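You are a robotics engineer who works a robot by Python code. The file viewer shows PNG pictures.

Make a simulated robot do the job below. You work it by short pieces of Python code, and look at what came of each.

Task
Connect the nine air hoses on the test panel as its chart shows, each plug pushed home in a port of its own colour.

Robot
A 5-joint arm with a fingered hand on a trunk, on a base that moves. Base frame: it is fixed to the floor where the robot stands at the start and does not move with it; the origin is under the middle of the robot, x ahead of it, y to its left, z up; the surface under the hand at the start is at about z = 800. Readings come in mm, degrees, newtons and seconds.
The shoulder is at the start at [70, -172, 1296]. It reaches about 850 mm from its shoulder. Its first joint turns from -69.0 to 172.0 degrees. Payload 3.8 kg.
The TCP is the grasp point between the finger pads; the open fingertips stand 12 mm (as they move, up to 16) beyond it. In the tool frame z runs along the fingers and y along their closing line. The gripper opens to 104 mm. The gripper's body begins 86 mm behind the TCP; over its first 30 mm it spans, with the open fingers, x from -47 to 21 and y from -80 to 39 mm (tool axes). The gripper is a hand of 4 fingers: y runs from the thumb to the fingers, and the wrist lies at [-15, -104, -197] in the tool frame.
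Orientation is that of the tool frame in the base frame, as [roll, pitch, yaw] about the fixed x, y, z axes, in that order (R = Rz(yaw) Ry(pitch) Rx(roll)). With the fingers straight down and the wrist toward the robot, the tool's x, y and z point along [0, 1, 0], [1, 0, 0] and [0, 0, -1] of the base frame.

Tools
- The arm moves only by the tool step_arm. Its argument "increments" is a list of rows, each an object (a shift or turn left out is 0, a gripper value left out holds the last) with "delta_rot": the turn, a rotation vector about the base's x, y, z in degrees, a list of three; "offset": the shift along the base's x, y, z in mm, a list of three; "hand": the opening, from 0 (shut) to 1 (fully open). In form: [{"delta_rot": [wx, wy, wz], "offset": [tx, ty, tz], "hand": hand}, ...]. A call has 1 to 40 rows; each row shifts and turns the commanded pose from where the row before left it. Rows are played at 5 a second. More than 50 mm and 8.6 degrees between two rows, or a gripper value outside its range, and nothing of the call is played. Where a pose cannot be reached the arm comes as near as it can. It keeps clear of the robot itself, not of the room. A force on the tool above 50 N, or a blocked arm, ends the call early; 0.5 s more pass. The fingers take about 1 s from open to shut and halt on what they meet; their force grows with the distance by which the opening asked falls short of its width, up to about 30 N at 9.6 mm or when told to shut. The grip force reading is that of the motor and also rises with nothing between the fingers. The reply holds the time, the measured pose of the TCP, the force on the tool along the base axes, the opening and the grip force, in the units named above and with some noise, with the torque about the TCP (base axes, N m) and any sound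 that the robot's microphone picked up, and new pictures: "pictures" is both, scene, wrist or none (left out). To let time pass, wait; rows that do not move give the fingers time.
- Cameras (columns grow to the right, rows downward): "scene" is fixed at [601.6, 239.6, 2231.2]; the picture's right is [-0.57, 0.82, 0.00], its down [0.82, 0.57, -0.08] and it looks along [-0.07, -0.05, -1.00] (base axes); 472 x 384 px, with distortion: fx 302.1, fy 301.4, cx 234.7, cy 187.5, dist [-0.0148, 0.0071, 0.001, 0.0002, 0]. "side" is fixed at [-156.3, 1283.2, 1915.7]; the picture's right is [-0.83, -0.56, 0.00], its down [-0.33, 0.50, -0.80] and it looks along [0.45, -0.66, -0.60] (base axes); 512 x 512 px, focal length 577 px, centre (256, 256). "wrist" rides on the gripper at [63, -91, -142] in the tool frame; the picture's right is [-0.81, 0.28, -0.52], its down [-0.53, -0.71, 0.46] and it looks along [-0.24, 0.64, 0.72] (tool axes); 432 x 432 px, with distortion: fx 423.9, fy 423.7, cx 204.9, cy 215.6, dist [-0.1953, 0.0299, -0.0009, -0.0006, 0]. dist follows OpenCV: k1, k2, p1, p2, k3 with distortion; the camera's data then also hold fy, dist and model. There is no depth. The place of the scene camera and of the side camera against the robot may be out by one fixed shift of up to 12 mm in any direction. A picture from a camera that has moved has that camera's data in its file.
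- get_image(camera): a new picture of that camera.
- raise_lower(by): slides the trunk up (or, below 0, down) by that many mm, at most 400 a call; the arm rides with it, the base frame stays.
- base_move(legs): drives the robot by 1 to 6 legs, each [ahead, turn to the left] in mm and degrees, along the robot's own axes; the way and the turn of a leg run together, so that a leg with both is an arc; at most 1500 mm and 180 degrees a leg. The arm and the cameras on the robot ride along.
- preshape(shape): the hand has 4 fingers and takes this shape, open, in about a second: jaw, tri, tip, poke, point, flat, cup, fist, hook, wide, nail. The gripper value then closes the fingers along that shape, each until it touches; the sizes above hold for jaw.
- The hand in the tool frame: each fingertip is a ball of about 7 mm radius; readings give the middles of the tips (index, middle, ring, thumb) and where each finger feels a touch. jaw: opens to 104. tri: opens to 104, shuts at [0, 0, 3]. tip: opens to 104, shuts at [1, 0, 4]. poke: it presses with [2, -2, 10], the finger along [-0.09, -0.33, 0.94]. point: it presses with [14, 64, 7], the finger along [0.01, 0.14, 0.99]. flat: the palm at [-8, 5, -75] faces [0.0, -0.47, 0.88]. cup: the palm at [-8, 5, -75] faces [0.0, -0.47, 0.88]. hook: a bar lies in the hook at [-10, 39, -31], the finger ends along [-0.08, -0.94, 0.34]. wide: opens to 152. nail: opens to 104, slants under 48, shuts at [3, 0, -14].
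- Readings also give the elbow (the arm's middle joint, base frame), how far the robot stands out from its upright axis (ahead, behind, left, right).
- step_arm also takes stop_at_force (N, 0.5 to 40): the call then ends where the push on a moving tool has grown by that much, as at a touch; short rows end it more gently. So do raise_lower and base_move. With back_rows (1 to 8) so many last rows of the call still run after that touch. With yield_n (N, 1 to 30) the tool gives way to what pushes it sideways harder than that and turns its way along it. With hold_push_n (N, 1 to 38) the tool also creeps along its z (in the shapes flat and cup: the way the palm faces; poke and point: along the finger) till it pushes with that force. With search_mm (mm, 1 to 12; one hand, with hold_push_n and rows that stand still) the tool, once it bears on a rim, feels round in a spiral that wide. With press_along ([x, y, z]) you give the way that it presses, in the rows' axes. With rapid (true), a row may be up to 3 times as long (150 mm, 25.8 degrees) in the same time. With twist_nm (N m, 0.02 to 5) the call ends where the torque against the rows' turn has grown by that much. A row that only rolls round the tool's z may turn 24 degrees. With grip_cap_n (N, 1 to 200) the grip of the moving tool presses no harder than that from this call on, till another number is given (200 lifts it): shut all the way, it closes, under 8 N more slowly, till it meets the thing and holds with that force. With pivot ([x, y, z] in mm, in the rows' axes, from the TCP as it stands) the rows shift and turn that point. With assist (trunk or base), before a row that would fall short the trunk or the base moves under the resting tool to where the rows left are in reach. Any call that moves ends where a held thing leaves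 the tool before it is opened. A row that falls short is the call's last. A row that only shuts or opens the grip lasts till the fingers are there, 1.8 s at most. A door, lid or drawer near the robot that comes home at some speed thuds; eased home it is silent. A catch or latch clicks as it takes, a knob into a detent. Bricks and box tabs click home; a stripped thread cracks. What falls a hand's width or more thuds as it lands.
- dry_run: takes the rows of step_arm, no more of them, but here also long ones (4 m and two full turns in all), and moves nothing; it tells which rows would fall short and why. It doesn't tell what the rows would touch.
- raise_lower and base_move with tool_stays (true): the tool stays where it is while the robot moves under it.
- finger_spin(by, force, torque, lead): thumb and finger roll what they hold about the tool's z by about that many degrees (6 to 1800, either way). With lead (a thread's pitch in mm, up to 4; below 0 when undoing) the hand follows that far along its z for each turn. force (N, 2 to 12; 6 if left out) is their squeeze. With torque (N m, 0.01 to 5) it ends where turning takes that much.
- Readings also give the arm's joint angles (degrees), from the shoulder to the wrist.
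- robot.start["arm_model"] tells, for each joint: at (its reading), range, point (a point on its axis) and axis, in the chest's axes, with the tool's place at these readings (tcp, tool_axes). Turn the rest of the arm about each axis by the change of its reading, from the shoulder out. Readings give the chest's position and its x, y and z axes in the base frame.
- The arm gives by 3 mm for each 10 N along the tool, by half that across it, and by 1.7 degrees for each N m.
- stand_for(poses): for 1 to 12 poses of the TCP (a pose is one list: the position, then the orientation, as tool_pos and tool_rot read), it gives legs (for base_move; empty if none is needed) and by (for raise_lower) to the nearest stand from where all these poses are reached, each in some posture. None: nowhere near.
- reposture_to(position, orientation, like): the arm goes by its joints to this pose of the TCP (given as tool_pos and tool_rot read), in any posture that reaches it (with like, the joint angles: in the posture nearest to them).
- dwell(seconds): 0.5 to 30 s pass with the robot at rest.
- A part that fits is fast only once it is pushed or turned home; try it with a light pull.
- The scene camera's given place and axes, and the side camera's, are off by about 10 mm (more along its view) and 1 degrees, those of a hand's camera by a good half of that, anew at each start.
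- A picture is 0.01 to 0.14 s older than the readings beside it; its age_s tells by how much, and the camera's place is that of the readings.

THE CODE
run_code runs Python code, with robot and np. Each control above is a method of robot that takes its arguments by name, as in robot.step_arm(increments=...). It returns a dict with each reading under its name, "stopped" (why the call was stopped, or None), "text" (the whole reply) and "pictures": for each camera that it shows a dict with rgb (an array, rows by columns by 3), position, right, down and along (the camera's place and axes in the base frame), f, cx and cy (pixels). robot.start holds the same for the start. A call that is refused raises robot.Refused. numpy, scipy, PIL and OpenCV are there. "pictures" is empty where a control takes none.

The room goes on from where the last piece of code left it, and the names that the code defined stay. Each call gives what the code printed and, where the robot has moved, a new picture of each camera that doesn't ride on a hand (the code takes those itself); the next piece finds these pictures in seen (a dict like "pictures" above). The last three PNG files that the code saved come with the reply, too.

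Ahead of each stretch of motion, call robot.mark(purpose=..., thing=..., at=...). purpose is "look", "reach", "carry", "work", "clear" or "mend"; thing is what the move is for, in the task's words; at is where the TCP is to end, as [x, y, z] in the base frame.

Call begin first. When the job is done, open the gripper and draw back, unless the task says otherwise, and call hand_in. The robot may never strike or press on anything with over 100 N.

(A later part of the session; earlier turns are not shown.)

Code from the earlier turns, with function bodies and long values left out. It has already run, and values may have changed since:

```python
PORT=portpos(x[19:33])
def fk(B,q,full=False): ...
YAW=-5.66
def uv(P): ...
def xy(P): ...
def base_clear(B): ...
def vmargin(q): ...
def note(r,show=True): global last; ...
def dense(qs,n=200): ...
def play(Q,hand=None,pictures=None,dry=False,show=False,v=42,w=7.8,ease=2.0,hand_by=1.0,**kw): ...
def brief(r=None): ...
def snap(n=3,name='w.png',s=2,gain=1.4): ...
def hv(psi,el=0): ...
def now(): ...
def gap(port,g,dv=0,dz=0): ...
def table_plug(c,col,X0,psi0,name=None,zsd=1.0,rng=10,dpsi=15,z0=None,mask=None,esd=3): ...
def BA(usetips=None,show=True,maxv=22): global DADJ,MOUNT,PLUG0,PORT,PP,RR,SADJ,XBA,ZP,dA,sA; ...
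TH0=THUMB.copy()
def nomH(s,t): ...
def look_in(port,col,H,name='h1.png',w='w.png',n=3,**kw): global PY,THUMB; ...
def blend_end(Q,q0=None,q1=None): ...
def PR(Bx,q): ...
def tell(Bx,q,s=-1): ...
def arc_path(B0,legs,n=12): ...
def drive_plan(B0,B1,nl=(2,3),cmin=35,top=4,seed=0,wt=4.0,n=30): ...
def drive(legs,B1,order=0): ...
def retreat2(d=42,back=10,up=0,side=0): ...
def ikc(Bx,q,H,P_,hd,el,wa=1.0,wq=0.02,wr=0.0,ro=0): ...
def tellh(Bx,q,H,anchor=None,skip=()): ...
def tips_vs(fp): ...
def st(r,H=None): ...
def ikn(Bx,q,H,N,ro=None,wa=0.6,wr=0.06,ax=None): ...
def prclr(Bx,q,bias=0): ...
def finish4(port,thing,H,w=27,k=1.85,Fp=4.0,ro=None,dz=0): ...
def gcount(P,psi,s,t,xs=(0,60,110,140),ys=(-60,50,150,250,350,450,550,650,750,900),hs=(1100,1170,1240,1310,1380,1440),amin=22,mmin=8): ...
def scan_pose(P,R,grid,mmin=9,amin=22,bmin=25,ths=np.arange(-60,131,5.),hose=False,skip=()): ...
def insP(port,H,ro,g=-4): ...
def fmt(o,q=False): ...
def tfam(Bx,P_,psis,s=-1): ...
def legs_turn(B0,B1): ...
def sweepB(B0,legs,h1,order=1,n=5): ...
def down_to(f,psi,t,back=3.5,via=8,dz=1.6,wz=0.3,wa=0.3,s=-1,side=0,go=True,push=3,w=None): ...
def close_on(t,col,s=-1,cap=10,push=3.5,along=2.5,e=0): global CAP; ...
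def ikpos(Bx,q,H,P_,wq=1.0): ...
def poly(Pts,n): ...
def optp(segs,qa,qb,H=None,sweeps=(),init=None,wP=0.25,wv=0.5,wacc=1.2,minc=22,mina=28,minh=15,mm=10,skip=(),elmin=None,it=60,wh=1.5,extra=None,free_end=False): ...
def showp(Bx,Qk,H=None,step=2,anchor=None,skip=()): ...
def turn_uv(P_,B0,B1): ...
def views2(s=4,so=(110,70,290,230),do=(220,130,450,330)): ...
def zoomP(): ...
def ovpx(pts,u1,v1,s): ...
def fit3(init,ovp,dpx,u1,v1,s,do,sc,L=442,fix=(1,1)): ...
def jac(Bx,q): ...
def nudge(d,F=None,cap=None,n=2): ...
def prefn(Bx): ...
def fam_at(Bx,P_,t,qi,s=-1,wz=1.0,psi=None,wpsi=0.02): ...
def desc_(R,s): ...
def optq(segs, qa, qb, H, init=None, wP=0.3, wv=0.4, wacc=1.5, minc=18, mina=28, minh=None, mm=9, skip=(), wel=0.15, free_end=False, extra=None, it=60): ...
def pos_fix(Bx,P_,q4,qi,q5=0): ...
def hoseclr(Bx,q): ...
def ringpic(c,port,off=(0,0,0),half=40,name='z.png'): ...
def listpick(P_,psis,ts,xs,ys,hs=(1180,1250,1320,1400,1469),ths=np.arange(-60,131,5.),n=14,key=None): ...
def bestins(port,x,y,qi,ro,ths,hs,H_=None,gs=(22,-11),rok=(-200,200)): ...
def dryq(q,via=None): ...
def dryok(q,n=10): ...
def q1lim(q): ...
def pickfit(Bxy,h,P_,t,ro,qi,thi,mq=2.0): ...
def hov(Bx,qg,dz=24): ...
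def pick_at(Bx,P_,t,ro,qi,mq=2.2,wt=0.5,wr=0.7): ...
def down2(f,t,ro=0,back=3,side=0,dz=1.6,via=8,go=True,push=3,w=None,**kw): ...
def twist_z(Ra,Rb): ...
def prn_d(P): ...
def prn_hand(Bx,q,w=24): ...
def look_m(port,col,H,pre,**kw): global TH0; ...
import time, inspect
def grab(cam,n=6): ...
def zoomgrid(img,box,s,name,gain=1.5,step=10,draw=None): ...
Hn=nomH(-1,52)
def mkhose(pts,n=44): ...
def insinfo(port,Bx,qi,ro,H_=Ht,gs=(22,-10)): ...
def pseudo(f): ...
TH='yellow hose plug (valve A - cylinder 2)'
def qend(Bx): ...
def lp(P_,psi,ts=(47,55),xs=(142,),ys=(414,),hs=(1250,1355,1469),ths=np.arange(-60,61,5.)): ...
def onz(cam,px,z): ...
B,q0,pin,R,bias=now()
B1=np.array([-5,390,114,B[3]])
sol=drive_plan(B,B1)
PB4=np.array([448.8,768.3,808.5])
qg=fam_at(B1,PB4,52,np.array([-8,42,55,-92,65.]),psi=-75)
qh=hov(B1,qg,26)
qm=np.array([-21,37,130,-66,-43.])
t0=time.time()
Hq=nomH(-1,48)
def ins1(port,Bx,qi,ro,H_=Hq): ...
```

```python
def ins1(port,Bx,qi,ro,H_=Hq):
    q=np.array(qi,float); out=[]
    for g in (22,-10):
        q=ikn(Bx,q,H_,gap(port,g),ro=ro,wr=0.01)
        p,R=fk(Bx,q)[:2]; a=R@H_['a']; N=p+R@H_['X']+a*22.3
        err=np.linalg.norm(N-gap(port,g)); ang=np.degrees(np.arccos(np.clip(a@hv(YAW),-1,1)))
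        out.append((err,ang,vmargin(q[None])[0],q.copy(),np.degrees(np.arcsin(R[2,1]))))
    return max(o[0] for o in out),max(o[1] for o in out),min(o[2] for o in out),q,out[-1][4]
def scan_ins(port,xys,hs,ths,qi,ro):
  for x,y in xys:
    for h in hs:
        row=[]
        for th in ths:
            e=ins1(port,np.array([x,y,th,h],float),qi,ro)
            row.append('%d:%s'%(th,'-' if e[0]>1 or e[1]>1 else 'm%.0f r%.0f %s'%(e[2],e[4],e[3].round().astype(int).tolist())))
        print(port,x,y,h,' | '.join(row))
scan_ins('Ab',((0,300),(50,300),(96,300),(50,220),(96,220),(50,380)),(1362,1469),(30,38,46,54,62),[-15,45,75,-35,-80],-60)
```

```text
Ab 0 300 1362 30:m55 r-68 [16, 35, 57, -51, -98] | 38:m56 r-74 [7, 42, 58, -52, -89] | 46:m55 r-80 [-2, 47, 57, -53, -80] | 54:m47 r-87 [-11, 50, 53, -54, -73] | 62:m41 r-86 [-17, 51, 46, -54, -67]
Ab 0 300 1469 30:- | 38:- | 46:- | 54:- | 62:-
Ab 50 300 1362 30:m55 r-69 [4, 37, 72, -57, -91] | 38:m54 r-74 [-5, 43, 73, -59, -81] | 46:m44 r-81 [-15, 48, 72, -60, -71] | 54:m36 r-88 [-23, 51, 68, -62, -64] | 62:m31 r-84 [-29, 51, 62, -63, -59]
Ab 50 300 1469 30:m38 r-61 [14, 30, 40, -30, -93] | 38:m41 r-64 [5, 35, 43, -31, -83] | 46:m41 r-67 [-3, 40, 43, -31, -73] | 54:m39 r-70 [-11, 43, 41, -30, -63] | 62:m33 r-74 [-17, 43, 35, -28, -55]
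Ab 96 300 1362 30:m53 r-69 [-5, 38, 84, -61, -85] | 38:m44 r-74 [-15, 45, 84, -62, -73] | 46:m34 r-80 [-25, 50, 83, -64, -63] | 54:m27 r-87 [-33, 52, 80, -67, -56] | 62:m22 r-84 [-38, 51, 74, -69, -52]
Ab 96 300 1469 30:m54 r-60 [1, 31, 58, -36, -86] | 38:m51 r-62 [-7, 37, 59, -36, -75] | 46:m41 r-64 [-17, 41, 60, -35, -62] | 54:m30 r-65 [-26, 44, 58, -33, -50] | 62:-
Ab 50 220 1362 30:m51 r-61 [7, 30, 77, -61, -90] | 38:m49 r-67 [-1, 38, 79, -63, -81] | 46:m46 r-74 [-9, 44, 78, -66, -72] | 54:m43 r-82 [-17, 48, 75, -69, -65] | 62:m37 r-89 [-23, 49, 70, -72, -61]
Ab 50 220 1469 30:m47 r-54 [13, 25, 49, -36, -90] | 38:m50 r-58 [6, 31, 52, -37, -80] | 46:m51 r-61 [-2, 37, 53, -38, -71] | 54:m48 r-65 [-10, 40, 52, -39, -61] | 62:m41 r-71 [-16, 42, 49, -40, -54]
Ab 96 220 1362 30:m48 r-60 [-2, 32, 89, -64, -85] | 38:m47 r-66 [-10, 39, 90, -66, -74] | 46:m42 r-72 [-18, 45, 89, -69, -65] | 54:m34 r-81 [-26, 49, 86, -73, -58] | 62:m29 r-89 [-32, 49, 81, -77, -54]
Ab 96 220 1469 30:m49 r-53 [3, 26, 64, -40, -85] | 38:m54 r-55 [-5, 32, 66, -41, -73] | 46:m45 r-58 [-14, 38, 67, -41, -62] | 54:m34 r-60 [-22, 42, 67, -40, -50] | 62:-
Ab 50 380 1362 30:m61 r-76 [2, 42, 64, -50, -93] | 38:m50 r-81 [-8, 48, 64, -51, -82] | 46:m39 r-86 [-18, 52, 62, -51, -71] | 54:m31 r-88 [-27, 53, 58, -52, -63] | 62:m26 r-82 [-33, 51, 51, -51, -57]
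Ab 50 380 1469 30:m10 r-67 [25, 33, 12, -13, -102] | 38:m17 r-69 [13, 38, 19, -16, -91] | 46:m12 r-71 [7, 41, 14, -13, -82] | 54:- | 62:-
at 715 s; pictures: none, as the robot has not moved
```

```python
for port in ('2b','2y'):
    scan_ins(port,((0,260),(30,260)),(1362,1469),(30,38,46,54),[-10,50,60,-50,-80],-75)
    scan_ins(port,((0,260),(30,260)),(1300,1362,1469),(30,38,46,54),[-32,75,50,50,5],5)
for port in ('IN','AIR'):
    scan_ins(port,((0,260),),(1362,1469),(30,38,46,54),[-10,50,60,-50,-80],-75)
for P_ in ((702,178),(670,260),(465,-115)):
  for h in (1250,1300,1362,1469):
    row=[]
    for th in (30,38,46,54):
        Bx=np.array([10,260,th,h],float)
        q=pick_at(Bx,np.array([P_[0],P_[1],808.5]),52,0,np.array([-20,40,70,-10,-30.]))
        p,R=PR(Bx,q); d=desc_(R,-1)
        row.append('%d:%s'%(th,'-' if np.linalg.norm(uv(p)-[P_[0],P_[1],808.5])>1.5 else 'hd%.0f t%.0f r%.0f m%.0f'%(d[0],d[1],d[2],vmargin(q[None])[0])))
    print(P_,h,' | '.join(row))
```

```text
2b 0 260 1362 30:m47 r-88 [5, 51, 71, -63, -101] | 38:m46 r-83 [-9, 58, 70, -64, -89] | 46:m36 r-75 [-22, 62, 66, -65, -78] | 54:m26 r-66 [-33, 62, 60, -66, -71]
2b 0 260 1469 30:m46 r-79 [12, 43, 48, -43, -101] | 38:m46 r-83 [1, 48, 48, -43, -90] | 46:m44 r-88 [-10, 52, 46, -42, -79] | 54:m37 r-86 [-18, 53, 40, -40, -71]
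2b 30 260 1362 30:m44 r-90 [-3, 53, 79, -67, -95] | 38:m41 r-81 [-17, 60, 77, -68, -83] | 46:m28 r-72 [-30, 64, 73, -70, -72] | 54:m20 r-64 [-40, 63, 67, -71, -66]
2b 30 260 1469 30:m57 r-79 [3, 44, 59, -47, -95] | 38:m49 r-84 [-9, 50, 59, -47, -83] | 46:m38 r-89 [-19, 53, 56, -47, -72] | 54:m29 r-85 [-28, 54, 51, -47, -63]
2b 0 260 1300 30:m27 r-10 [-39, 90, 53, 40, 16] | 38:m16 r4 [-30, 78, 28, 65, 18] | 46:- | 54:-
2b 0 260 1362 30:- | 38:m25 r-14 [-41, 80, 44, 42, 9] | 46:m8 r-7 [-35, 71, 20, 62, 10] | 54:-
2b 0 260 1469 30:m46 r-79 [12, 43, 48, -43, -101] | 38:- | 46:- | 54:-
2b 30 260 1300 30:m30 r8 [-29, 80, 43, 58, 19] | 38:m7 r16 [-23, 73, 18, 78, 21] | 46:- | 54:-
2b 30 260 1362 30:m22 r-19 [-44, 87, 62, 27, 8] | 38:m19 r2 [-31, 72, 32, 61, 11] | 46:- | 54:-
2b 30 260 1469 30:m57 r-79 [3, 44, 59, -47, -95] | 38:- | 46:- | 54:m7 r-24 [-39, 60, 23, 44, -5]
2y 0 260 1362 30:m36 r-84 [4, 56, 80, -75, -103] | 38:m34 r-73 [-13, 65, 79, -76, -91] | 46:m28 r-61 [-30, 70, 74, -78, -80] | 54:m18 r-50 [-41, 69, 67, -79, -73]
2y 0 260 1469 30:m53 r-85 [6, 48, 66, -58, -100] | 38:m50 r-87 [-7, 55, 65, -59, -89] | 46:m38 r-80 [-19, 59, 62, -59, -78] | 54:m29 r-72 [-29, 60, 56, -59, -70]
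2y 30 260 1362 30:m33 r-81 [-5, 59, 88, -78, -98] | 38:m29 r-70 [-22, 68, 85, -80, -84] | 46:m21 r-57 [-38, 71, 80, -83, -75] | 54:m12 r-47 [-48, 70, 73, -84, -69]
2y 30 260 1469 30:m50 r-87 [-2, 50, 74, -62, -94] | 38:m43 r-86 [-15, 57, 73, -63, -82] | 46:m31 r-78 [-27, 61, 70, -64, -72] | 54:m23 r-70 [-37, 60, 64, -65, -65]
2y 0 260 1300 30:m28 r10 [-26, 87, 40, 63, 27] | 38:m5 r17 [-21, 80, 16, 81, 29] | 46:- | 54:-
2y 0 260 1362 30:m29 r-6 [-37, 89, 50, 46, 18] | 38:m13 r7 [-28, 78, 25, 69, 20] | 46:- | 54:-
2y 0 260 1469 30:- | 38:- | 46:m15 r-15 [-39, 71, 29, 49, 6] | 54:-
2y 30 260 1300 30:m15 r27 [-16, 78, 30, 77, 32] | 38:- | 46:- | 54:-
2y 30 260 1362 30:m27 r12 [-27, 80, 41, 62, 21] | 38:m4 r18 [-21, 73, 16, 81, 23] | 46:- | 54:-
2y 30 260 1469 30:- | 38:m26 r-8 [-37, 73, 41, 47, 6] | 46:m6 r-3 [-32, 67, 18, 65, 7] | 54:-
IN 0 260 1362 30:m50 r-58 [20, 27, 61, -55, -95] | 38:m53 r-64 [13, 35, 64, -58, -87] | 46:m50 r-71 [5, 41, 64, -60, -80] | 54:m48 r-79 [-3, 46, 61, -62, -73]
IN 0 260 1469 30:- | 38:m21 r-56 [26, 29, 23, -25, -90] | 46:m26 r-60 [17, 34, 28, -28, -81] | 54:m25 r-64 [10, 39, 27, -29, -74]
AIR 0 260 1362 30:m33 r-64 [21, 32, 81, -78, -99] | 38:m30 r-73 [13, 40, 82, -81, -92] | 46:m27 r-83 [4, 48, 82, -83, -86] | 54:m24 r-86 [-6, 54, 78, -86, -80]
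AIR 0 260 1469 30:m51 r-59 [20, 28, 64, -58, -95] | 38:m51 r-65 [12, 35, 66, -60, -88] | 46:m48 r-72 [4, 42, 66, -62, -80] | 54:m45 r-80 [-4, 47, 63, -65, -74]
(702, 178) 1250 30:hd-37 t52 r-0 m55 | 38:hd-27 t52 r0 m49 | 46:hd12 t52 r-0 m33 | 54:hd25 t52 r-0 m30
(702, 178) 1300 30:hd-35 t52 r0 m55 | 38:hd-27 t52 r-0 m54 | 46:hd-3 t52 r0 m39 | 54:hd14 t52 r-0 m35
(702, 178) 1362 30:hd-33 t52 r0 m50 | 38:hd-27 t52 r-0 m60 | 46:hd-15 t52 r-0 m50 | 54:hd-1 t52 r-0 m41
(702, 178) 1469 30:- | 38:- | 46:- | 54:hd-40 t40 r-7 m8
(670, 260) 1250 30:hd-30 t52 r0 m49 | 38:hd-25 t52 r-0 m47 | 46:hd8 t52 r0 m34 | 54:hd-50 t43 r-4 m41
(670, 260) 1300 30:hd-29 t52 r0 m46 | 38:hd-23 t52 r-0 m57 | 46:hd-7 t52 r0 m43 | 54:hd18 t52 r0 m33
(670, 260) 1362 30:hd-27 t52 r0 m43 | 38:hd-22 t52 r0 m52 | 46:hd-13 t52 r-0 m52 | 54:hd3 t52 r0 m42
(670, 260) 1469 30:hd-34 t43 r-3 m9 | 38:hd-26 t51 r-0 m8 | 46:hd-20 t52 r-0 m14 | 54:hd-16 t51 r-0 m7
(465, -115) 1250 30:hd-122 t52 r-0 m13 | 38:hd-103 t54 r1 m7 | 46:hd-107 t62 r3 m7 | 54:hd-52 t90 r-16 m6
(465, -115) 1300 30:hd-151 t51 r-1 m7 | 38:hd-117 t52 r0 m23 | 46:hd165 t-37 r14 m6 | 54:hd-109 t59 r2 m7
(465, -115) 1362 30:hd-2 t52 r-0 m27 | 38:hd2 t52 r0 m22 | 46:hd3 t48 r-2 m7 | 54:hd-114 t52 r-0 m16
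(465, -115) 1469 30:hd-29 t51 r-1 m7 | 38:hd-26 t44 r-4 m7 | 46:hd-24 t37 r-9 m7 | 54:hd-25 t30 r-13 m7
at 715 s; pictures: none, as the robot has not moved
```

```python
B,q0,pin,R,bias=now()
B1=np.array([12,382,114,B[3]])
sol=drive_plan(B,B1,nl=(2,)); legs=[[float(round(a)),float(round(b,1))] for a,b in sol[0]]; print(legs)
SW=arc_path(B,legs,5); B1=SW[-1]; print(B1,base_clear(SW).round())
qg=fam_at(B1,PB4,52,np.array([-8,42,55,-92,65.]),psi=-75); print(tell(B1,qg),vmargin(qg[None]))
qh=hov(B1,qg,26); print(tell(B1,qh))
qr=retreat2(d=50,back=8,up=12)
for q in qr: print(tell(B,q),hoseclr(B,q))
qm=np.array([-12,38,108,-78,-55.])
Q1=dense([q0]+list(qr)+[(qr[-1]+qm)/2+np.array([0,0,2,0,-6]),qm])
for q in list(Q1[::22])+[qm]: print(tell(B,q),min(x[0] for x in prn_hand(B,q)))
for Bx in SW: print('  ',tell(Bx,qm))
Q2=dense([qm,np.array([-12,42,95,-98,5.]),qh])
for q in list(Q2[::22])+[qh]: print(tell(B1,q))
```

```text
cost 622 [[-167.0, 49.0], [61.0, 54.0]] via [[9.0, 323.0, 60.0]] clear 45
[[-167.0, 48.5], [61.0, 54.5]]
[  11.67  381.45  113.98 1363.5 ] [134. 140. 144. 147. 149. 149. 148. 131. 119. 105.  79.  59.  45.]
[449. 768. 808.] q [ -8.  42.  56. -95.  66.] hd/t/roll [-72.8  52.    0. ] {'table_hand': 14} [0, 94, 85] [20.44]
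[449. 768. 834.] q [  -7.   43.   57. -101.   65.] hd/t/roll [-75.5  55.3   1.5] {'table_hand': 40} [26, 109, 85]
[711.  39. 875.] q [  -0.   34.   80.  -51. -106.] hd/t/roll [ -6.5  49.2 -73.1] {'table_hand': 42, 'manifold_hand': 33, 'printer_hand': 45} [23, 109, 9] {}
[695.  51. 883.] q [  -4.   35.   86.  -55. -105.] hd/t/roll [ -5.4  48.3 -72.7] {'table_hand': 51, 'manifold_hand': 49, 'printer_hand': 43} [39, 125, 18] {}
[682.  60. 892.] q [  -6.   35.   92.  -58. -103.] hd/t/roll [ -4.6  47.6 -72.5] {'table_hand': 60, 'printer_hand': 46} [45, 138, 29] {}
[727.  28. 871.] q [   3.   34.   74.  -48. -108.] hd/t/roll [ -7.9  50.3 -73.5] {'table_hand': 37, 'manifold_hand': 17, 'printer_hand': 41} [7, 94, 6] 46
[716.  36. 873.] q [   1.   34.   78.  -50. -107.] hd/t/roll [ -6.9  49.5 -73.2] {'table_hand': 41, 'manifold_hand': 28, 'printer_hand': 44} [19, 105, 7] 49
[705.  44. 878.] q [  -2.   34.   83.  -53. -106.] hd/t/roll [ -6.   48.8 -72.9] {'table_hand': 45, 'manifold_hand': 39, 'printer_hand': 45} [30, 116, 12] 53
[693.  52. 884.] q [  -4.   35.   87.  -55. -104.] hd/t/roll [ -5.3  48.2 -72.7] {'table_hand': 51, 'manifold_hand': 51, 'printer_hand': 43} [41, 126, 19] 54
[683.  59. 890.] q [  -6.   35.   91.  -57. -103.] hd/t/roll [ -4.5  47.6 -72.5] {'table_hand': 58, 'printer_hand': 45} [45, 137, 27] 52
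[673.  66. 902.] q [ -8.  36.  96. -61. -99.] hd/t/roll [ -9.9  50.3 -70.5] {'printer_hand': 52} [44, 144, 38] 56
[658.  70. 913.] q [ -9.  36. 100. -66. -90.] hd/t/roll [-19.6  53.6 -66. ] {} [46, 151, 43] 55
[641.  70. 918.] q [-10.  37. 103. -70. -80.] hd/t/roll [-27.9  54.4 -61.4] {} [46, 159, 32] 51
[621.  69. 919.] q [-11.  37. 106. -74. -69.] hd/t/roll [-37.   54.1 -56. ] {} [46, 166, 23] 48
[599.  67. 918.] q [-12.  38. 108. -78. -56.] hd/t/roll [-47.2  52.9 -50.1] {} [44, 173, 15] 47
[598.  67. 917.] q [-12.  38. 108. -78. -55.] hd/t/roll [-47.7  52.8 -49.8] {} [44, 173, 15] 47
   [598.  67. 917.] q [-12.  38. 108. -78. -55.] hd/t/roll [-47.7  52.8 -49.8] {} [44, 173, 15]
   [617. 131. 917.] q [-12.  38. 108. -78. -55.] hd/t/roll [-39.6  52.8 -49.8] {} [95, 182, 80]
   [628. 197. 917.] q [-12.  38. 108. -78. -55.] hd/t/roll [-31.5  52.8 -49.8] {} [95, 207, 85]
   [629. 264. 917.] q [-12.  38. 108. -78. -55.] hd/t/roll [-23.4  52.8 -49.8] {} [95, 234, 85]
   [621. 330. 917.] q [-12.  38. 108. -78. -55.] hd/t/roll [-15.3  52.8 -49.8] {} [95, 234, 85]
   [604. 395. 917.] q [-12.  38. 108. -78. -55.] hd/t/roll [ -7.3  52.8 -49.8] {} [95, 234, 85]
   [577. 456. 917.] q [-12.  38. 108. -78. -55.] hd/t/roll [  0.8  52.8 -49.8] {} [95, 234, 85]
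   [552. 559. 917.] q [-12.  38. 108. -78. -55.] hd/t/roll [  9.9  52.8 -49.8] {} [95, 234, 85]
   [511. 656. 917.] q [-12.  38. 108. -78. -55.] hd/t/roll [ 19.   52.8 -49.8] {} [95, 234, 85]
   [455. 746. 917.] q [-12.  38. 108. -78. -55.] hd/t/roll [ 28.1  52.8 -49.8] {} [95, 234, 85]
   [386. 826. 917.] q [-12.  38. 108. -78. -55.] hd/t/roll [ 37.2  52.8 -49.8] {} [95, 234, 85]
   [305. 894. 917.] q [-12.  38. 108. -78. -55.] hd/t/roll [ 46.2  52.8 -49.8] {} [95, 238, 85]
   [214. 948. 917.] q [-12.  38. 108. -78. -55.] hd/t/roll [ 55.3  52.8 -49.8] {} [100, 240, 85]
[214. 948. 917.] q [-12.  38. 108. -78. -55.] hd/t/roll [ 55.3  52.8 -49.8] {} [100, 240, 85]
[246. 921. 909.] q [-12.  39. 106. -85. -38.] hd/t/roll [ 38.2  51.3 -46.9] {} [87, 244, 85]
[276. 893. 901.] q [-12.  41. 103. -91. -22.] hd/t/roll [ 19.5  52.3 -44.3] {} [81, 239, 85]
[301. 870. 894.] q [-12.  41.  99. -96.  -8.] hd/t/roll [  1.5  54.5 -40.4] {} [74, 225, 85]
[321. 853. 884.] q [-12.  42.  95. -98.   6.] hd/t/roll [-13.6  55.8 -34.9] {} [65, 207, 85]
[341. 840. 871.] q [-12.  42.  89. -99.  19.] hd/t/roll [-26.8  56.2 -28.5] {} [55, 187, 85]
[364. 828. 860.] q [ -11.   43.   83. -100.   32.] hd/t/roll [-39.7  56.3 -21.7] {'table_hand': 53} [45, 166, 85]
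[390. 813. 849.] q [ -10.   43.   75. -100.   43.] hd/t/roll [-52.1  56.2 -14.4] {'table_hand': 47} [37, 146, 85]
[419. 794. 841.] q [  -9.   43.   67. -101.   54.] hd/t/roll [-63.9  55.9  -6.7] {'table_hand': 42} [31, 128, 85]
[448. 770. 835.] q [  -7.   43.   58. -101.   64.] hd/t/roll [-75.   55.4   1.1] {'table_hand': 40} [26, 110, 85]
[449. 768. 834.] q [  -7.   43.   57. -101.   65.] hd/t/roll [-75.5  55.3   1.5] {'table_hand': 40} [26, 109, 85]
at 715 s; pictures: none, as the robot has not moved
```

```python
qm=np.array([-9,36,107,-73,-66.])
Q1=dense([q0]+list(qr)+[(qr[-1]+qm)/2+np.array([0,0,2,1,-6]),qm])
print([tell(B,q).split('{')[0][:18]+tell(B,q).split('}')[-1] for q in list(Q1[::30])+[qm]])
Q2=dense([qm,np.array([-10,42,96,-100,2.]),qh])
print([tell(B1,q).split('{')[0][:18]+tell(B1,q).split('}')[-1] for q in list(Q2[::30])+[qh]])
robot.mark(purpose='clear',thing=TH,at=[float(round(x)) for x in PR(B,qm)[0]])
r=play(Q1,v=30); brief(r)
TH='blue hose plug (valve A - cylinder 2)'
robot.mark(purpose='reach',thing=TH,at=[float(round(x)) for x in xy(PB4)])
drive(legs,B1,0)
B,q0,pin,R,bias=now()
qg=fam_at(B,PB4,52,qg,psi=-75); qh=hov(B,qg,26)
r=play(blend_end(Q2,q0,qh),v=42,hand=24/104); brief(r)
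c=snap()
B,q0,pin,R,bias=now(); print(tell(B,q0))
```

```text
['[727.  28. 871.] q [7, 94, 6]', '[713.  38. 874.] q [21, 108, 9]', '[699.  48. 881.] q [35, 121, 15]', '[684.  57. 887.] q [43, 135, 24]', '[679.  73. 907.] q [55, 143, 46]', '[669.  87. 925.] q [62, 150, 54]', '[650.  90. 929.] q [71, 158, 49]', '[634.  89. 927.] q [68, 163, 44]']
['[184. 979. 927.] q [121, 232, 85]', '[239. 932. 915.] q [93, 241, 85]', '[283. 890. 909.] q [88, 242, 85]', '[310. 865. 898.] q [79, 224, 85]', '[335. 850. 878.] q [62, 196, 85]', '[373. 829. 858.] q [44, 161, 85]', '[419. 797. 841.] q [31, 129, 85]', '[449. 768. 834.] q [26, 109, 85]']
t 717.5 tcp uv [632.6  91.4 930. ] B [ 140.6  416.3   11.  1363.5] q [ -9.1  36.1 107.5 -73.5 -66.2] F uv [-0.1  0.3 -1. ] w 28.9 gf 0.1 bias [ 0.3 -1.1 -0.5] [-0.2  0.1  0.1] stopped None
landed [  12.6  380.7  114.9 1363.7] wanted [  11.7  381.5  114.  1363.5]
t 727.3 tcp uv [448.  772.1 835.6] B [  12.2  381.2  114.8 1363.7] q [ -11.    43.7   61.8 -100.2   64.9] F uv [-0.2 -0.6  0.7] w 22.6 gf 0.1 bias [ 0.9  0.2 -1.4] [ 0.1 -0.1 -0.1] stopped None
[448. 770. 835.] q [ -11.   44.   62. -100.   65.] hd/t/roll [-71.2  55.3   1.6] {'table_hand': 40} [26, 109, 85]
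at 727 s; pictures: scene, side, w.png
```

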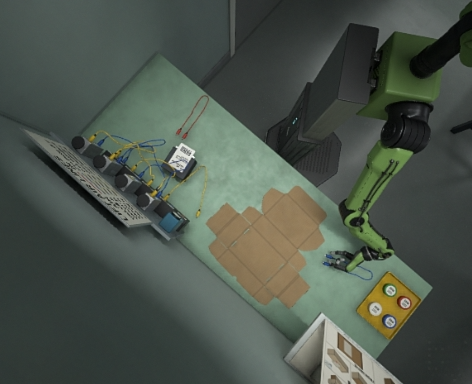

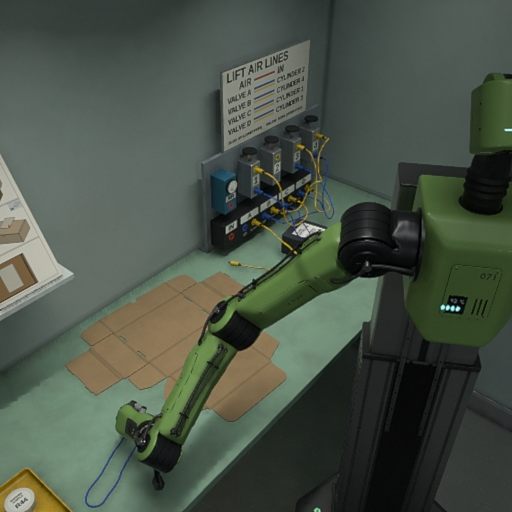

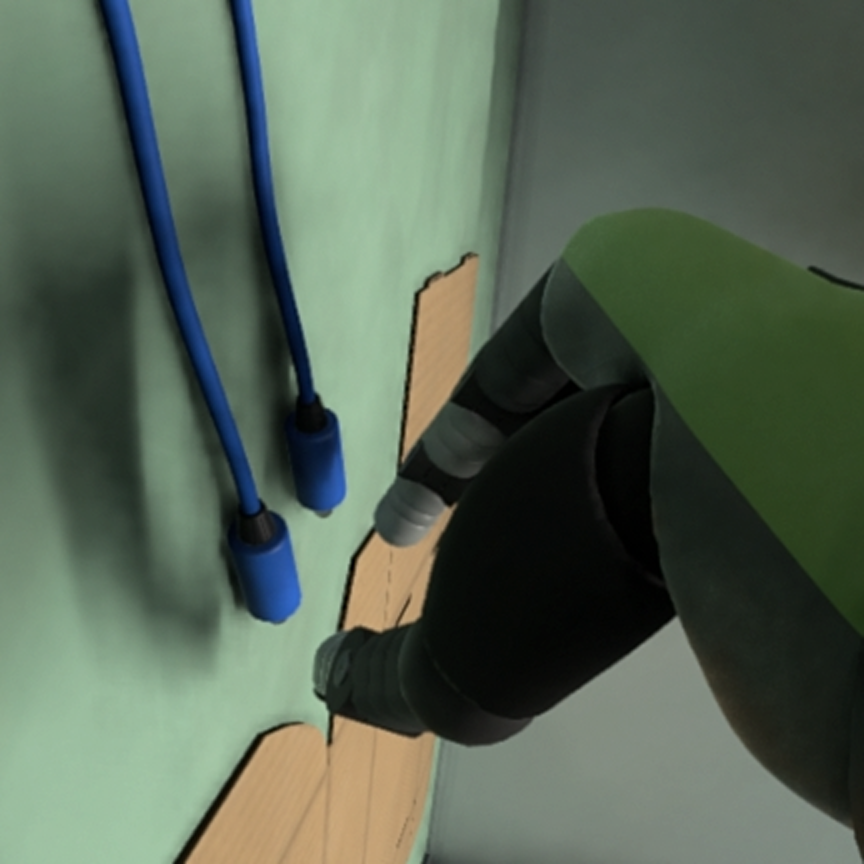

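```python
f=table_plug(c,'b',xy(np.array([448.8,768.3,ZP])),-75,'h1.png',mask=TH0+[-6,22],esd=3,rng=6,dpsi=8)
down2(f,54,0,back=4,go=False)
```

```text
on bench [449.38 768.39 806.93] [-74.45   0.12] sd [1.51 1.32 0.69 0.48 0.32] 108 111 0.31
via [447. 772. 817.] q [ -8.  42.  57. -96.  64.] hd/t/roll [-72.  54.  -0.] {'table_hand': 22} [9, 98, 85]
end [447. 772. 809.] q [ -1.  42.  44. -95.  65.] hd/t/roll [-79.6  54.   -0. ] {'table_hand': 14} [1, 90, 85]
at 727 s; pictures: h1.png
```

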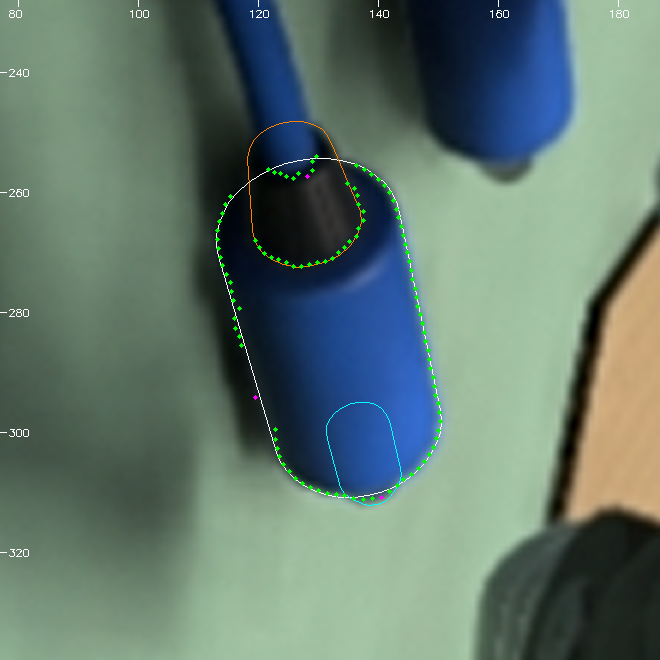

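```python
for t_ in (52,53,55): down2(f,t_,0,back=4,go=False)
down_to(f,-73,54,back=4,go=False)
```

```text
via [447. 772. 817.] q [-15.  43.  66. -94.  66.] hd/t/roll [-65.1  52.   -0. ] {'table_hand': 23} [9, 103, 85]
end [447. 772. 809.] q [-11.  42.  59. -94.  66.] hd/t/roll [-69.4  52.   -0. ] {'table_hand': 15} [1, 95, 85]
via [447. 772. 817.] q [-12.  43.  62. -95.  65.] hd/t/roll [-68.3  53.   -0. ] {'table_hand': 23} [9, 101, 85]
end [447. 772. 809.] q [ -7.  42.  54. -95.  65.] hd/t/roll [-73.3  53.   -0. ] {'table_hand': 15} [1, 93, 85]
via [447. 772. 817.] q [ 12.  42.  24. -92.  65.] hd/t/roll [-91.2  54.3  -0.2] {'table_hand': 22} [9, 98, 85]
end [447. 772. 809.] q [  3.  41.  39. -94.  65.] hd/t/roll [-82.5  54.3  -0.2] {'table_hand': 14} [1, 90, 85]
via [447. 772. 817.] q [ -8.  42.  56. -96.  64.] hd/t/roll [-72.9  54.1   0.1] {'table_hand': 22} [9, 98, 85]
end [447. 772. 809.] q [ -7.  42.  54. -95.  65.] hd/t/roll [-73.2  53.   -0.1] {'table_hand': 15} [1, 93, 85]
at 727 s; pictures: none, as the robot has not moved
```

```python
robot.mark(purpose='reach',thing=TH,at=[float(round(x)) for x in f['X']])
down_to(f,-72.5,53.5,back=4)
c=snap()
f3=table_plug(c,'b',f['X'],-74.5,'h1.png',mask=TH0+[-6,22],esd=3,rng=5,dpsi=5); tips_vs(f3)
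```

```text
via [447. 772. 817.] q [ -8.  42.  56. -96.  65.] hd/t/roll [-72.3  54.    0.1] {'table_hand': 22} [9, 98, 85]
end [447. 772. 809.] q [ -8.  42.  55. -95.  65.] hd/t/roll [-72.6  52.9  -0. ] {'table_hand': 15} [1, 93, 85]
None [0.1, 0.1, 0.2] None z 809.3
t 729.8 F [0.6, 0.1, 2.3] w 25.4 gf 0.0 tips [-0.1, 18.5, 3.8] [-0.5, -20.1, 2.6] touch [[3.1, 20.7, 11.5], None, None, [2.4, -23.5, 11.7]] z 807.4 None
index/thumb along [-3.6 -3. ] across [ 18.6 -20. ] z [807.7 808.8]
on bench [449.66 769.57 807.53] [-72.04   0.57] sd [1.72 1.55 0.61 1.01 0.77] 80 84 0.41
index/thumb along [-1.9 -2.9] across [ 18.1 -20.5] z [807.7 808.8]
at 730 s; pictures: scene, side, w.png, h1.png
```

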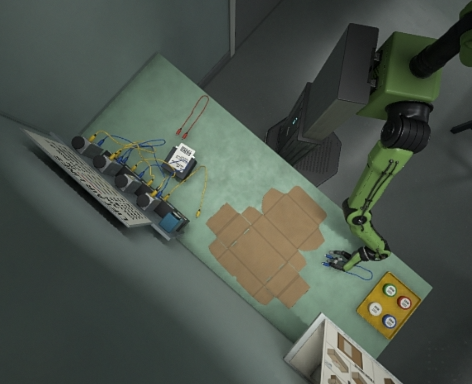

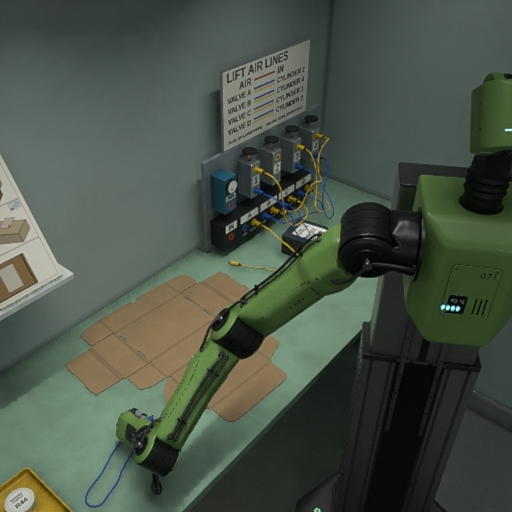

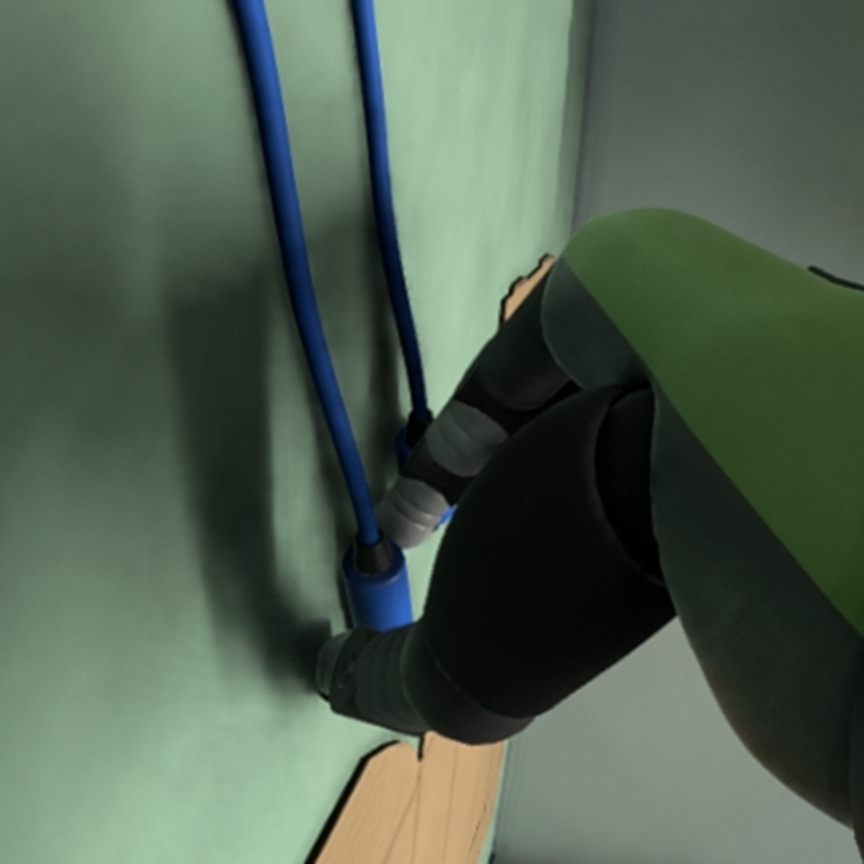

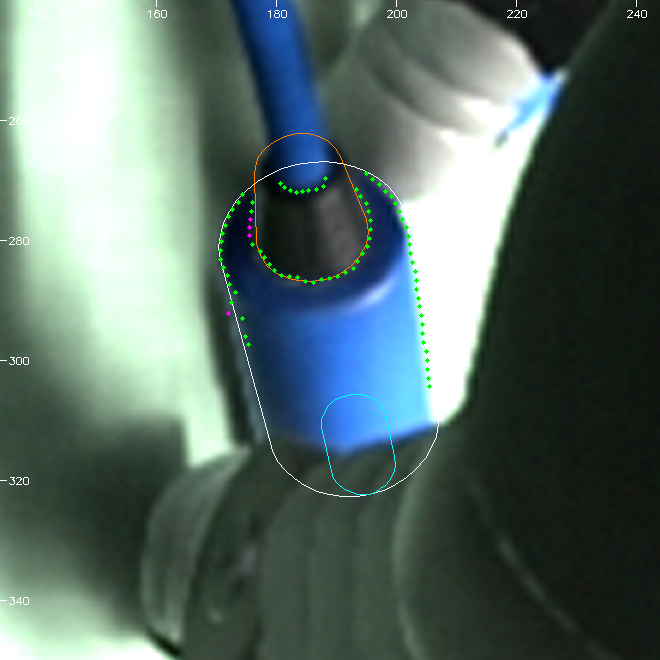

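```python
H=close_on(53,'b',along=3,e=0,push=4)
print(H)
B,q0,pin,R,bias=now()
legs2=[[-125,-67]]
Bh=B.copy(); Bh[3]=1480
B2=arc_path(Bh,legs2)[-1]; print(B2,base_clear(arc_path(Bh,legs2,5)).round())
for P_ in ((600,165,1215),(620,190,1215),(640,200,1215)):
  for hd in (-10,-35):
    q=ikc(B2,np.array([-25,55,115,-85,-45.]),H,np.array(P_,float),hd,0,wa=0.3,wq=0.03)
    print(tellh(B2,q,H),'m %.0f'%vmargin(q[None])[0],'|',tellh(Bh,q,H)[:42])
```

```text
t 731.3 F [1.0, -0.1, 2.6] w 8.2 gf 10.3 tips [0.1, 12.4, 4.2] [-0.3, -11.0, 3.2] touch [[1.7, 10.1, 6.6], None, None, [-0.3, -4.8, 3.0]] z 807.9 [1.3 0.6]
in hand [ 0.02  1.68  5.25 52.99 -1.17] sd [0.42 0.54 0.92 0.7  0.94] 69 72 0.27
rings {}
plug centre from the tips middle: along 1.1, outward 1.0; tips apart 23.4 w 8.2 gf 10.3 [[1.7, 10.1, 6.6], None, None, [-0.3, -4.8, 3.0]]
   e from the tips -1.4
{'s': -1, 'X': array([0.02, 1.68, 5.25]), 'a': array([-0.6 , -0.02,  0.8 ]), 't': np.float64(52.99383506424216), 'e': np.float64(-1.1692938490365914)}
[  -7.06  264.34   47.85 1480.  ] [ 45.  54.  69.  90. 109. 120. 135. 155. 179.]
[ 600.  165. 1215.] hd -1 el 15 roll -75 q [ -23.   66.  125. -108.  -58.] [168, 345, 85] {} m 7 | [ 310.  925. 1215.] hd 66 el 15 roll -75 q
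[ 600.  165. 1215.] hd -35 el 24 roll -40 q [ -20.   67.  124. -108.  -17.] [167, 347, 85] {} m 7 | [ 310.  925. 1215.] hd 32 el 24 roll -40 q
[ 620.  190. 1215.] hd -4 el 13 roll -75 q [ -12.   59.  121. -108.  -66.] [157, 333, 85] {} m 7 | [ 295.  953. 1215.] hd 63 el 13 roll -75 q
[ 620.  190. 1215.] hd -35 el 20 roll -42 q [  -8.   60.  119. -108.  -28.] [158, 319, 85] {} m 7 | [ 295.  953. 1215.] hd 32 el 20 roll -42 q
[ 640.  200. 1215.] hd -5 el 10 roll -76 q [  -5.   56.  115. -108.  -72.] [148, 306, 85] {} m 7 | [ 294.  975. 1215.] hd 62 el 10 roll -76 q
[ 640.  200. 1215.] hd -35 el 17 roll -46 q [  -0.   56.  113. -108.  -38.] [148, 289, 85] {} m 7 | [ 293.  976. 1215.] hd 32 el 17 roll -46 q
at 731 s; pictures: scene, side, w.png, h1.png
```

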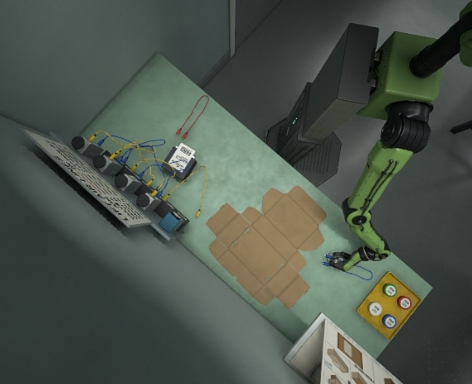

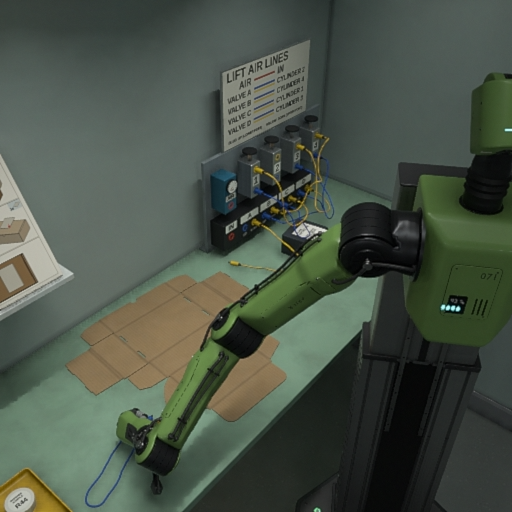

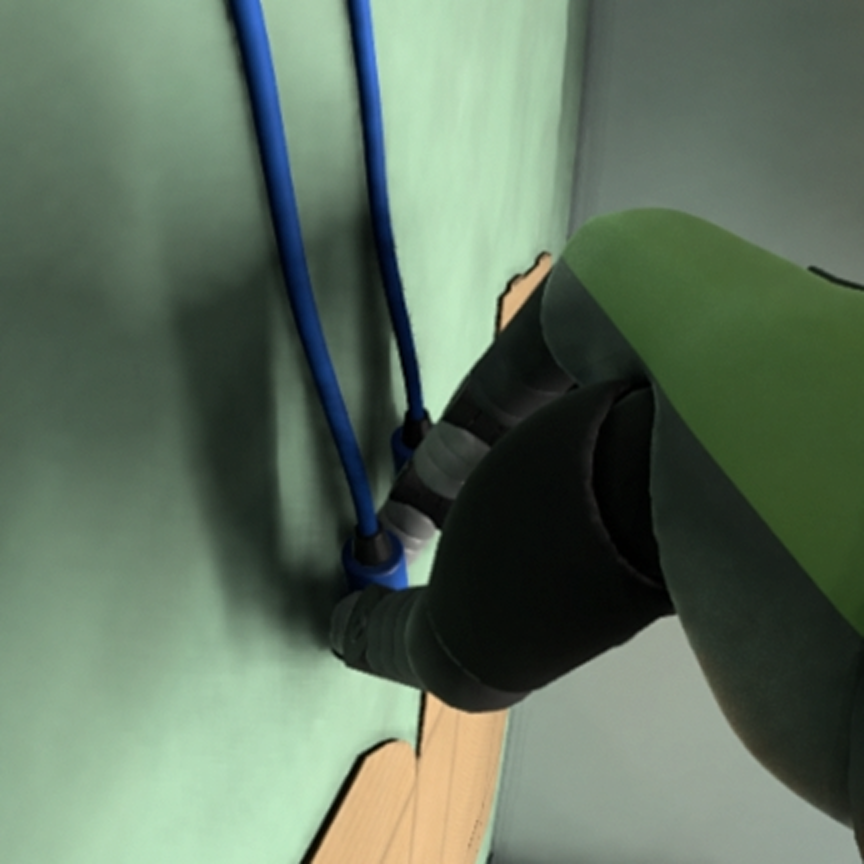

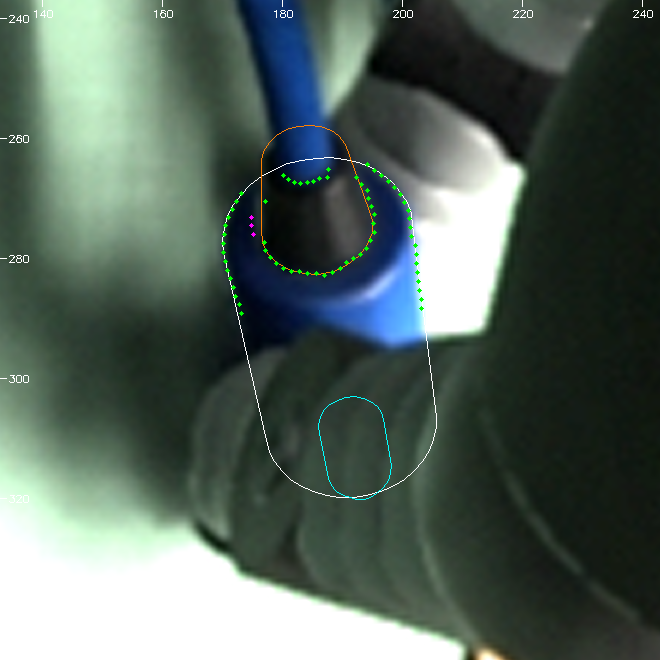

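```python
r=note(robot.step_arm(increments=[{},{},{},{}],hold_push_n=5.5,press_along=[0,0,-1],grip_cap_n=4),False); st(r,H)
r=note(robot.step_arm(increments=[{},{}],hold_push_n=5,press_along=[0,0,-1],grip_cap_n=11),False); st(r,H)
H=look_in(None,'b',H,sx=3,st=4,se=6,dts=(0,),rng=3)
print(H)
```

```text
t 732.6 F [0.1, 2.0, 4.8] w 7.5 gf 3.9 tips [0.2, 12.7, 5.0] [-0.4, -12.1, 2.7] touch [[1.5, 11.7, 8.7], None, None, [0.2, -5.9, 4.0]] z 807.8 [2.3 1.5]
t 733.2 F [0.0, 0.9, 4.1] w 8.6 gf 10.7 tips [1.1, 13.1, 3.7] [0.0, -11.5, 2.9] touch [[2.1, 9.7, 7.2], None, None, [0.4, -4.9, 3.2]] z 807.7 [ 1.7 -0. ]
in hand [ 0.24  1.52  5.01 53.39 -0.95] sd [0.39 0.53 0.91 0.45 1.05] 71 72 0.24
rings {}
plug centre from the tips middle: along 1.5, outward 0.8; tips apart 24.6 w 8.6 gf 10.7 [[2.1, 9.7, 7.2], None, None, [0.4, -4.9, 3.2]]
   e from the tips 0.0
{'s': -1, 'X': array([0.24, 1.52, 5.01]), 'a': array([-0.6 , -0.02,  0.8 ]), 't': np.float64(53.385726241863146), 'e': np.float64(-0.9513477089568234)}
at 733 s; pictures: scene, side, w.png, h1.png
```

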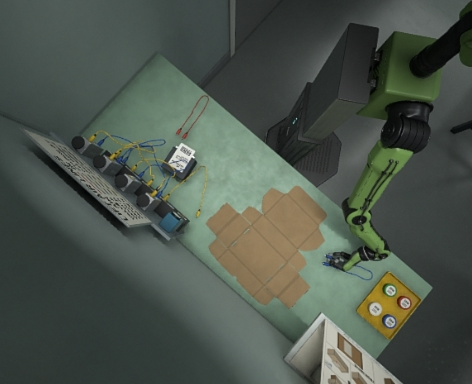

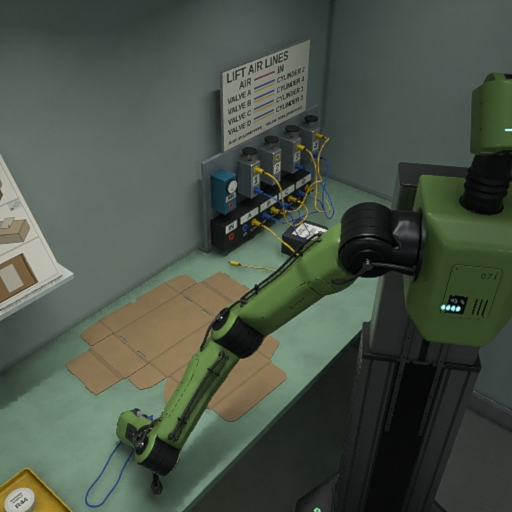

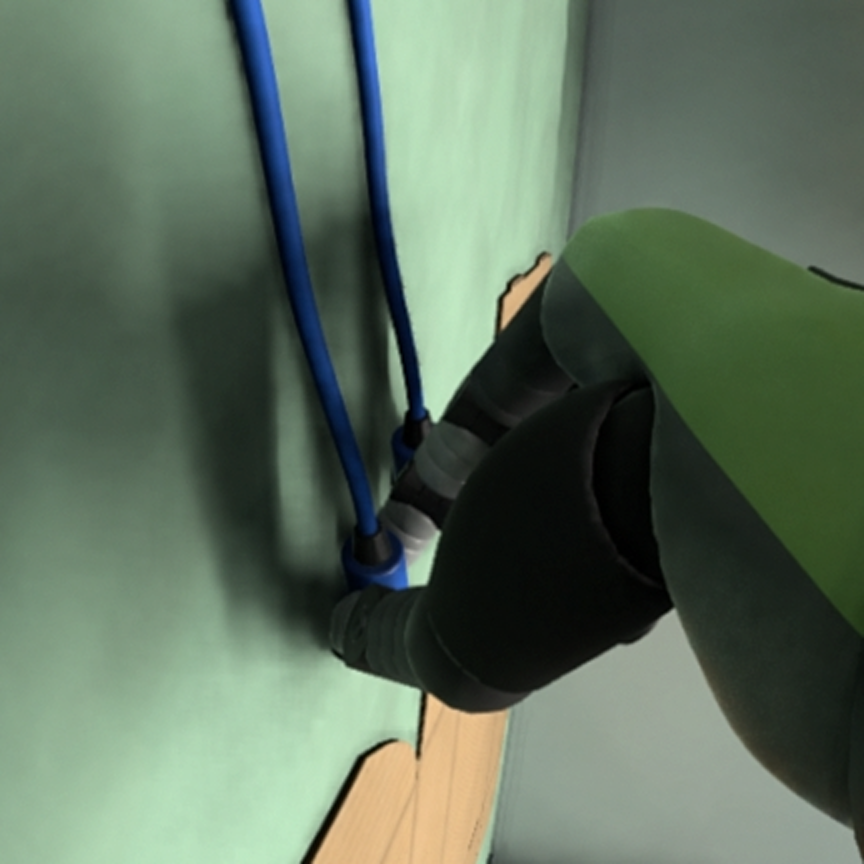

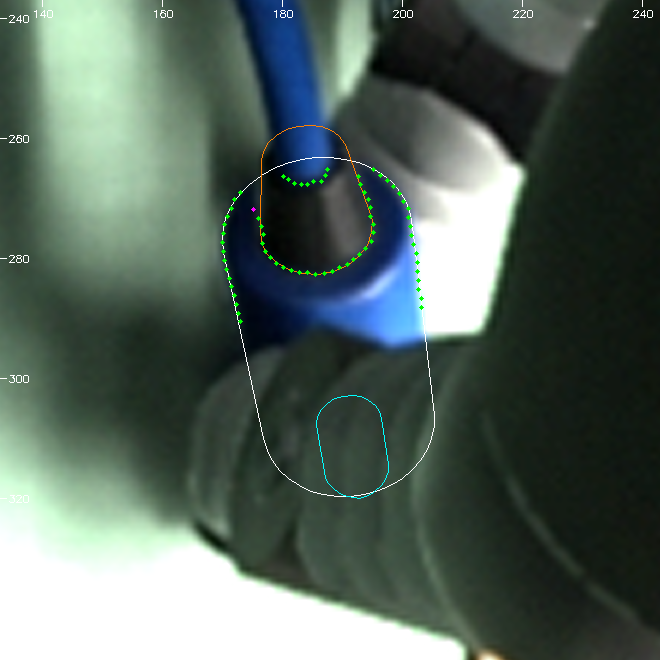

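```python
B,q0,pin,R,bias=now()
legs2=[[-120,-63]]
Bh=B.copy(); Bh[3]=1480
B2=arc_path(Bh,legs2)[-1]; print(B2)
qm=ikc(B2,np.array([-15,60,105,-100,-65.]),H,np.array([648,165,1180.]),-8,8,wa=0.3,wq=0.03)
print(tellh(B2,qm,H),'m %.0f'%vmargin(qm[None])[0],'|',tellh(Bh,qm,H))
Q1=dense([q0,q0+(qm-q0)*0.5+np.array([2,0,0,-4,4]),qm])
for q in list(Q1[::20])+[qm]: print(tellh(Bh,q,H),'%.0f'%vmargin(q[None])[0])
for Bx in arc_path(Bh,legs2,4): print('  ',tellh(Bx,qm,H))
```

```text
[  -2.71  267.72   51.85 1480.  ]
[ 648.  165. 1180.] hd -8 el 8 roll -82 q [ -14.   59.  106. -108.  -70.] [110, 282, 85] {} m 7 | [ 370.  937. 1180.] hd 55 el 8 roll -82 q [ -14.   59.  106. -108.  -70.] [305, 319, 85] {}
[449. 769. 923.] hd -68 el -1 roll -0 q [ -8.  42.  55. -94.  65.] [116, 208, 85] {} 21
[442. 788. 950.] hd -59 el 5 roll -7 q [ -8.  44.  60. -97.  53.] [141, 231, 85] {} 18
[436. 806. 978.] hd -50 el 10 roll -14 q [  -8.   45.   66. -100.   40.] [166, 255, 85] {} 15
[ 430.  822. 1007.] hd -39 el 14 roll -22 q [  -8.   47.   71. -102.   27.] [192, 278, 85] {} 13
[ 425.  839. 1035.] hd -27 el 18 roll -30 q [  -9.   49.   76. -104.   13.] [218, 301, 85] {} 11
[ 419.  857. 1062.] hd -14 el 19 roll -39 q [  -9.   51.   81. -105.   -0.] [237, 324, 85] {} 10
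[ 413.  875. 1089.] hd -0 el 20 roll -47 q [ -10.   52.   86. -106.  -14.] [256, 342, 85] {} 9
[ 406.  891. 1115.] hd 14 el 20 roll -57 q [ -10.   54.   91. -107.  -28.] [264, 336, 85] {} 8
[ 397.  907. 1139.] hd 28 el 18 roll -66 q [ -12.   56.   96. -107.  -42.] [274, 330, 85] {} 8
[ 385.  923. 1161.] hd 42 el 14 roll -76 q [ -13.   57.  101. -108.  -56.] [288, 324, 85] {} 7
[ 370.  937. 1180.] hd 55 el 8 roll -82 q [ -14.   59.  106. -108.  -70.] [305, 319, 85] {} 7
   [ 370.  937. 1180.] hd 55 el 8 roll -82 q [ -14.   59.  106. -108.  -70.] [305, 319, 85] {}
   [ 474.  838. 1180.] hd 45 el 8 roll -82 q [ -14.   59.  106. -108.  -70.] [199, 317, 85] {}
   [ 557.  721. 1180.] hd 34 el 8 roll -82 q [ -14.   59.  106. -108.  -70.] [133, 300, 85] {}
   [ 618.  590. 1180.] hd 24 el 8 roll -82 q [ -14.   59.  106. -108.  -70.] [190, 266, 85] {}
   [ 654.  451. 1180.] hd 13 el 8 roll -82 q [ -14.   59.  106. -108.  -70.] [159, 290, 85] {}
   [ 664.  308. 1180.] hd 3 el 8 roll -82 q [ -14.   59.  106. -108.  -70.] [149, 292, 85] {}
   [ 648.  165. 1180.] hd -8 el 8 roll -82 q [ -14.   59.  106. -108.  -70.] [110, 282, 85] {}
at 733 s; pictures: none, as the robot has not moved
```

```python
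qm=ikc(B2,np.array([-20,62,108,-96,-62.]),H,np.array([648,168,1188.]),-5,12,wa=0.05,wq=0.25)
print(tellh(B2,qm,H),'m %.0f'%vmargin(qm[None])[0],'|',tellh(Bh,qm,H),dryok(qm)[0])
robot.mark(purpose='carry',thing=TH,at=[float(round(x)) for x in PORT['Ab']])
r=note(robot.raise_lower(by=118),False); brief(r)
B,q0,pin,R,bias=now()
Q1=dense([q0,q0+(qm-q0)*0.5+np.array([2,0,0,-3,4]),qm])
r=play(Q1,v=30,w=7,grip_cap_n=14); brief(r)
iD=grab('side',1); iS=grab('scene',1)
H2=look_in(None,'b',H,sx=2,st=6,se=6,dts=(0,),rng=3,n=1)
zoomgrid(iD,(40,300,290,512),4,'sd.png',gain=1.6,step=20); c=snap(n=1)
```

```text
[ 648.  168. 1188.] hd -3 el 13 roll -78 q [ -22.   64.  111. -103.  -61.] [115, 290, 85] {} m 12 | [ 368.  939. 1188.] hd 60 el 13 roll -78 q [ -22.   64.  111. -103.  -61.] [309, 303, 85] {} True
t 735.1 tcp uv [446.8 771.5 926.9] B [  12.6  381.6  114.8 1479.8] q [ -8.3  41.9  55.4 -94.6  65.4] F uv [ 0.7 -0.   0.6] w 7.8 gf 4.3 bias [-0.7  0.3 -0.5] [-0.  -0.1 -0.1] stopped None
t 740.5 tcp uv [ 366.4  938.1 1188.6] B [  12.4  381.6  114.8 1479.1] q [ -21.5   64.1  110.8 -103.5  -61.1] F uv [ 0.4 -0.1 -1. ] w 6.4 gf 6.7 bias [ 0.5 -0.1 -0.5] [-0.1  0.1  0.1] stopped None
in hand [ 1.56  0.71  5.77 53.49 -0.97] sd [0.41 0.52 0.91 0.61 1.46] 59 59 0.42
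rings {}
plug centre from the tips middle: along 1.7, outward 1.2; tips apart 23.8 w 6.4 gf 6.7 [[2.4, 7.5, 5.1], None, None, [1.5, -5.6, 4.1]]
   e from the tips -2.5
at 744 s; pictures: scene, side, h1.png, sd.png, w.png
```

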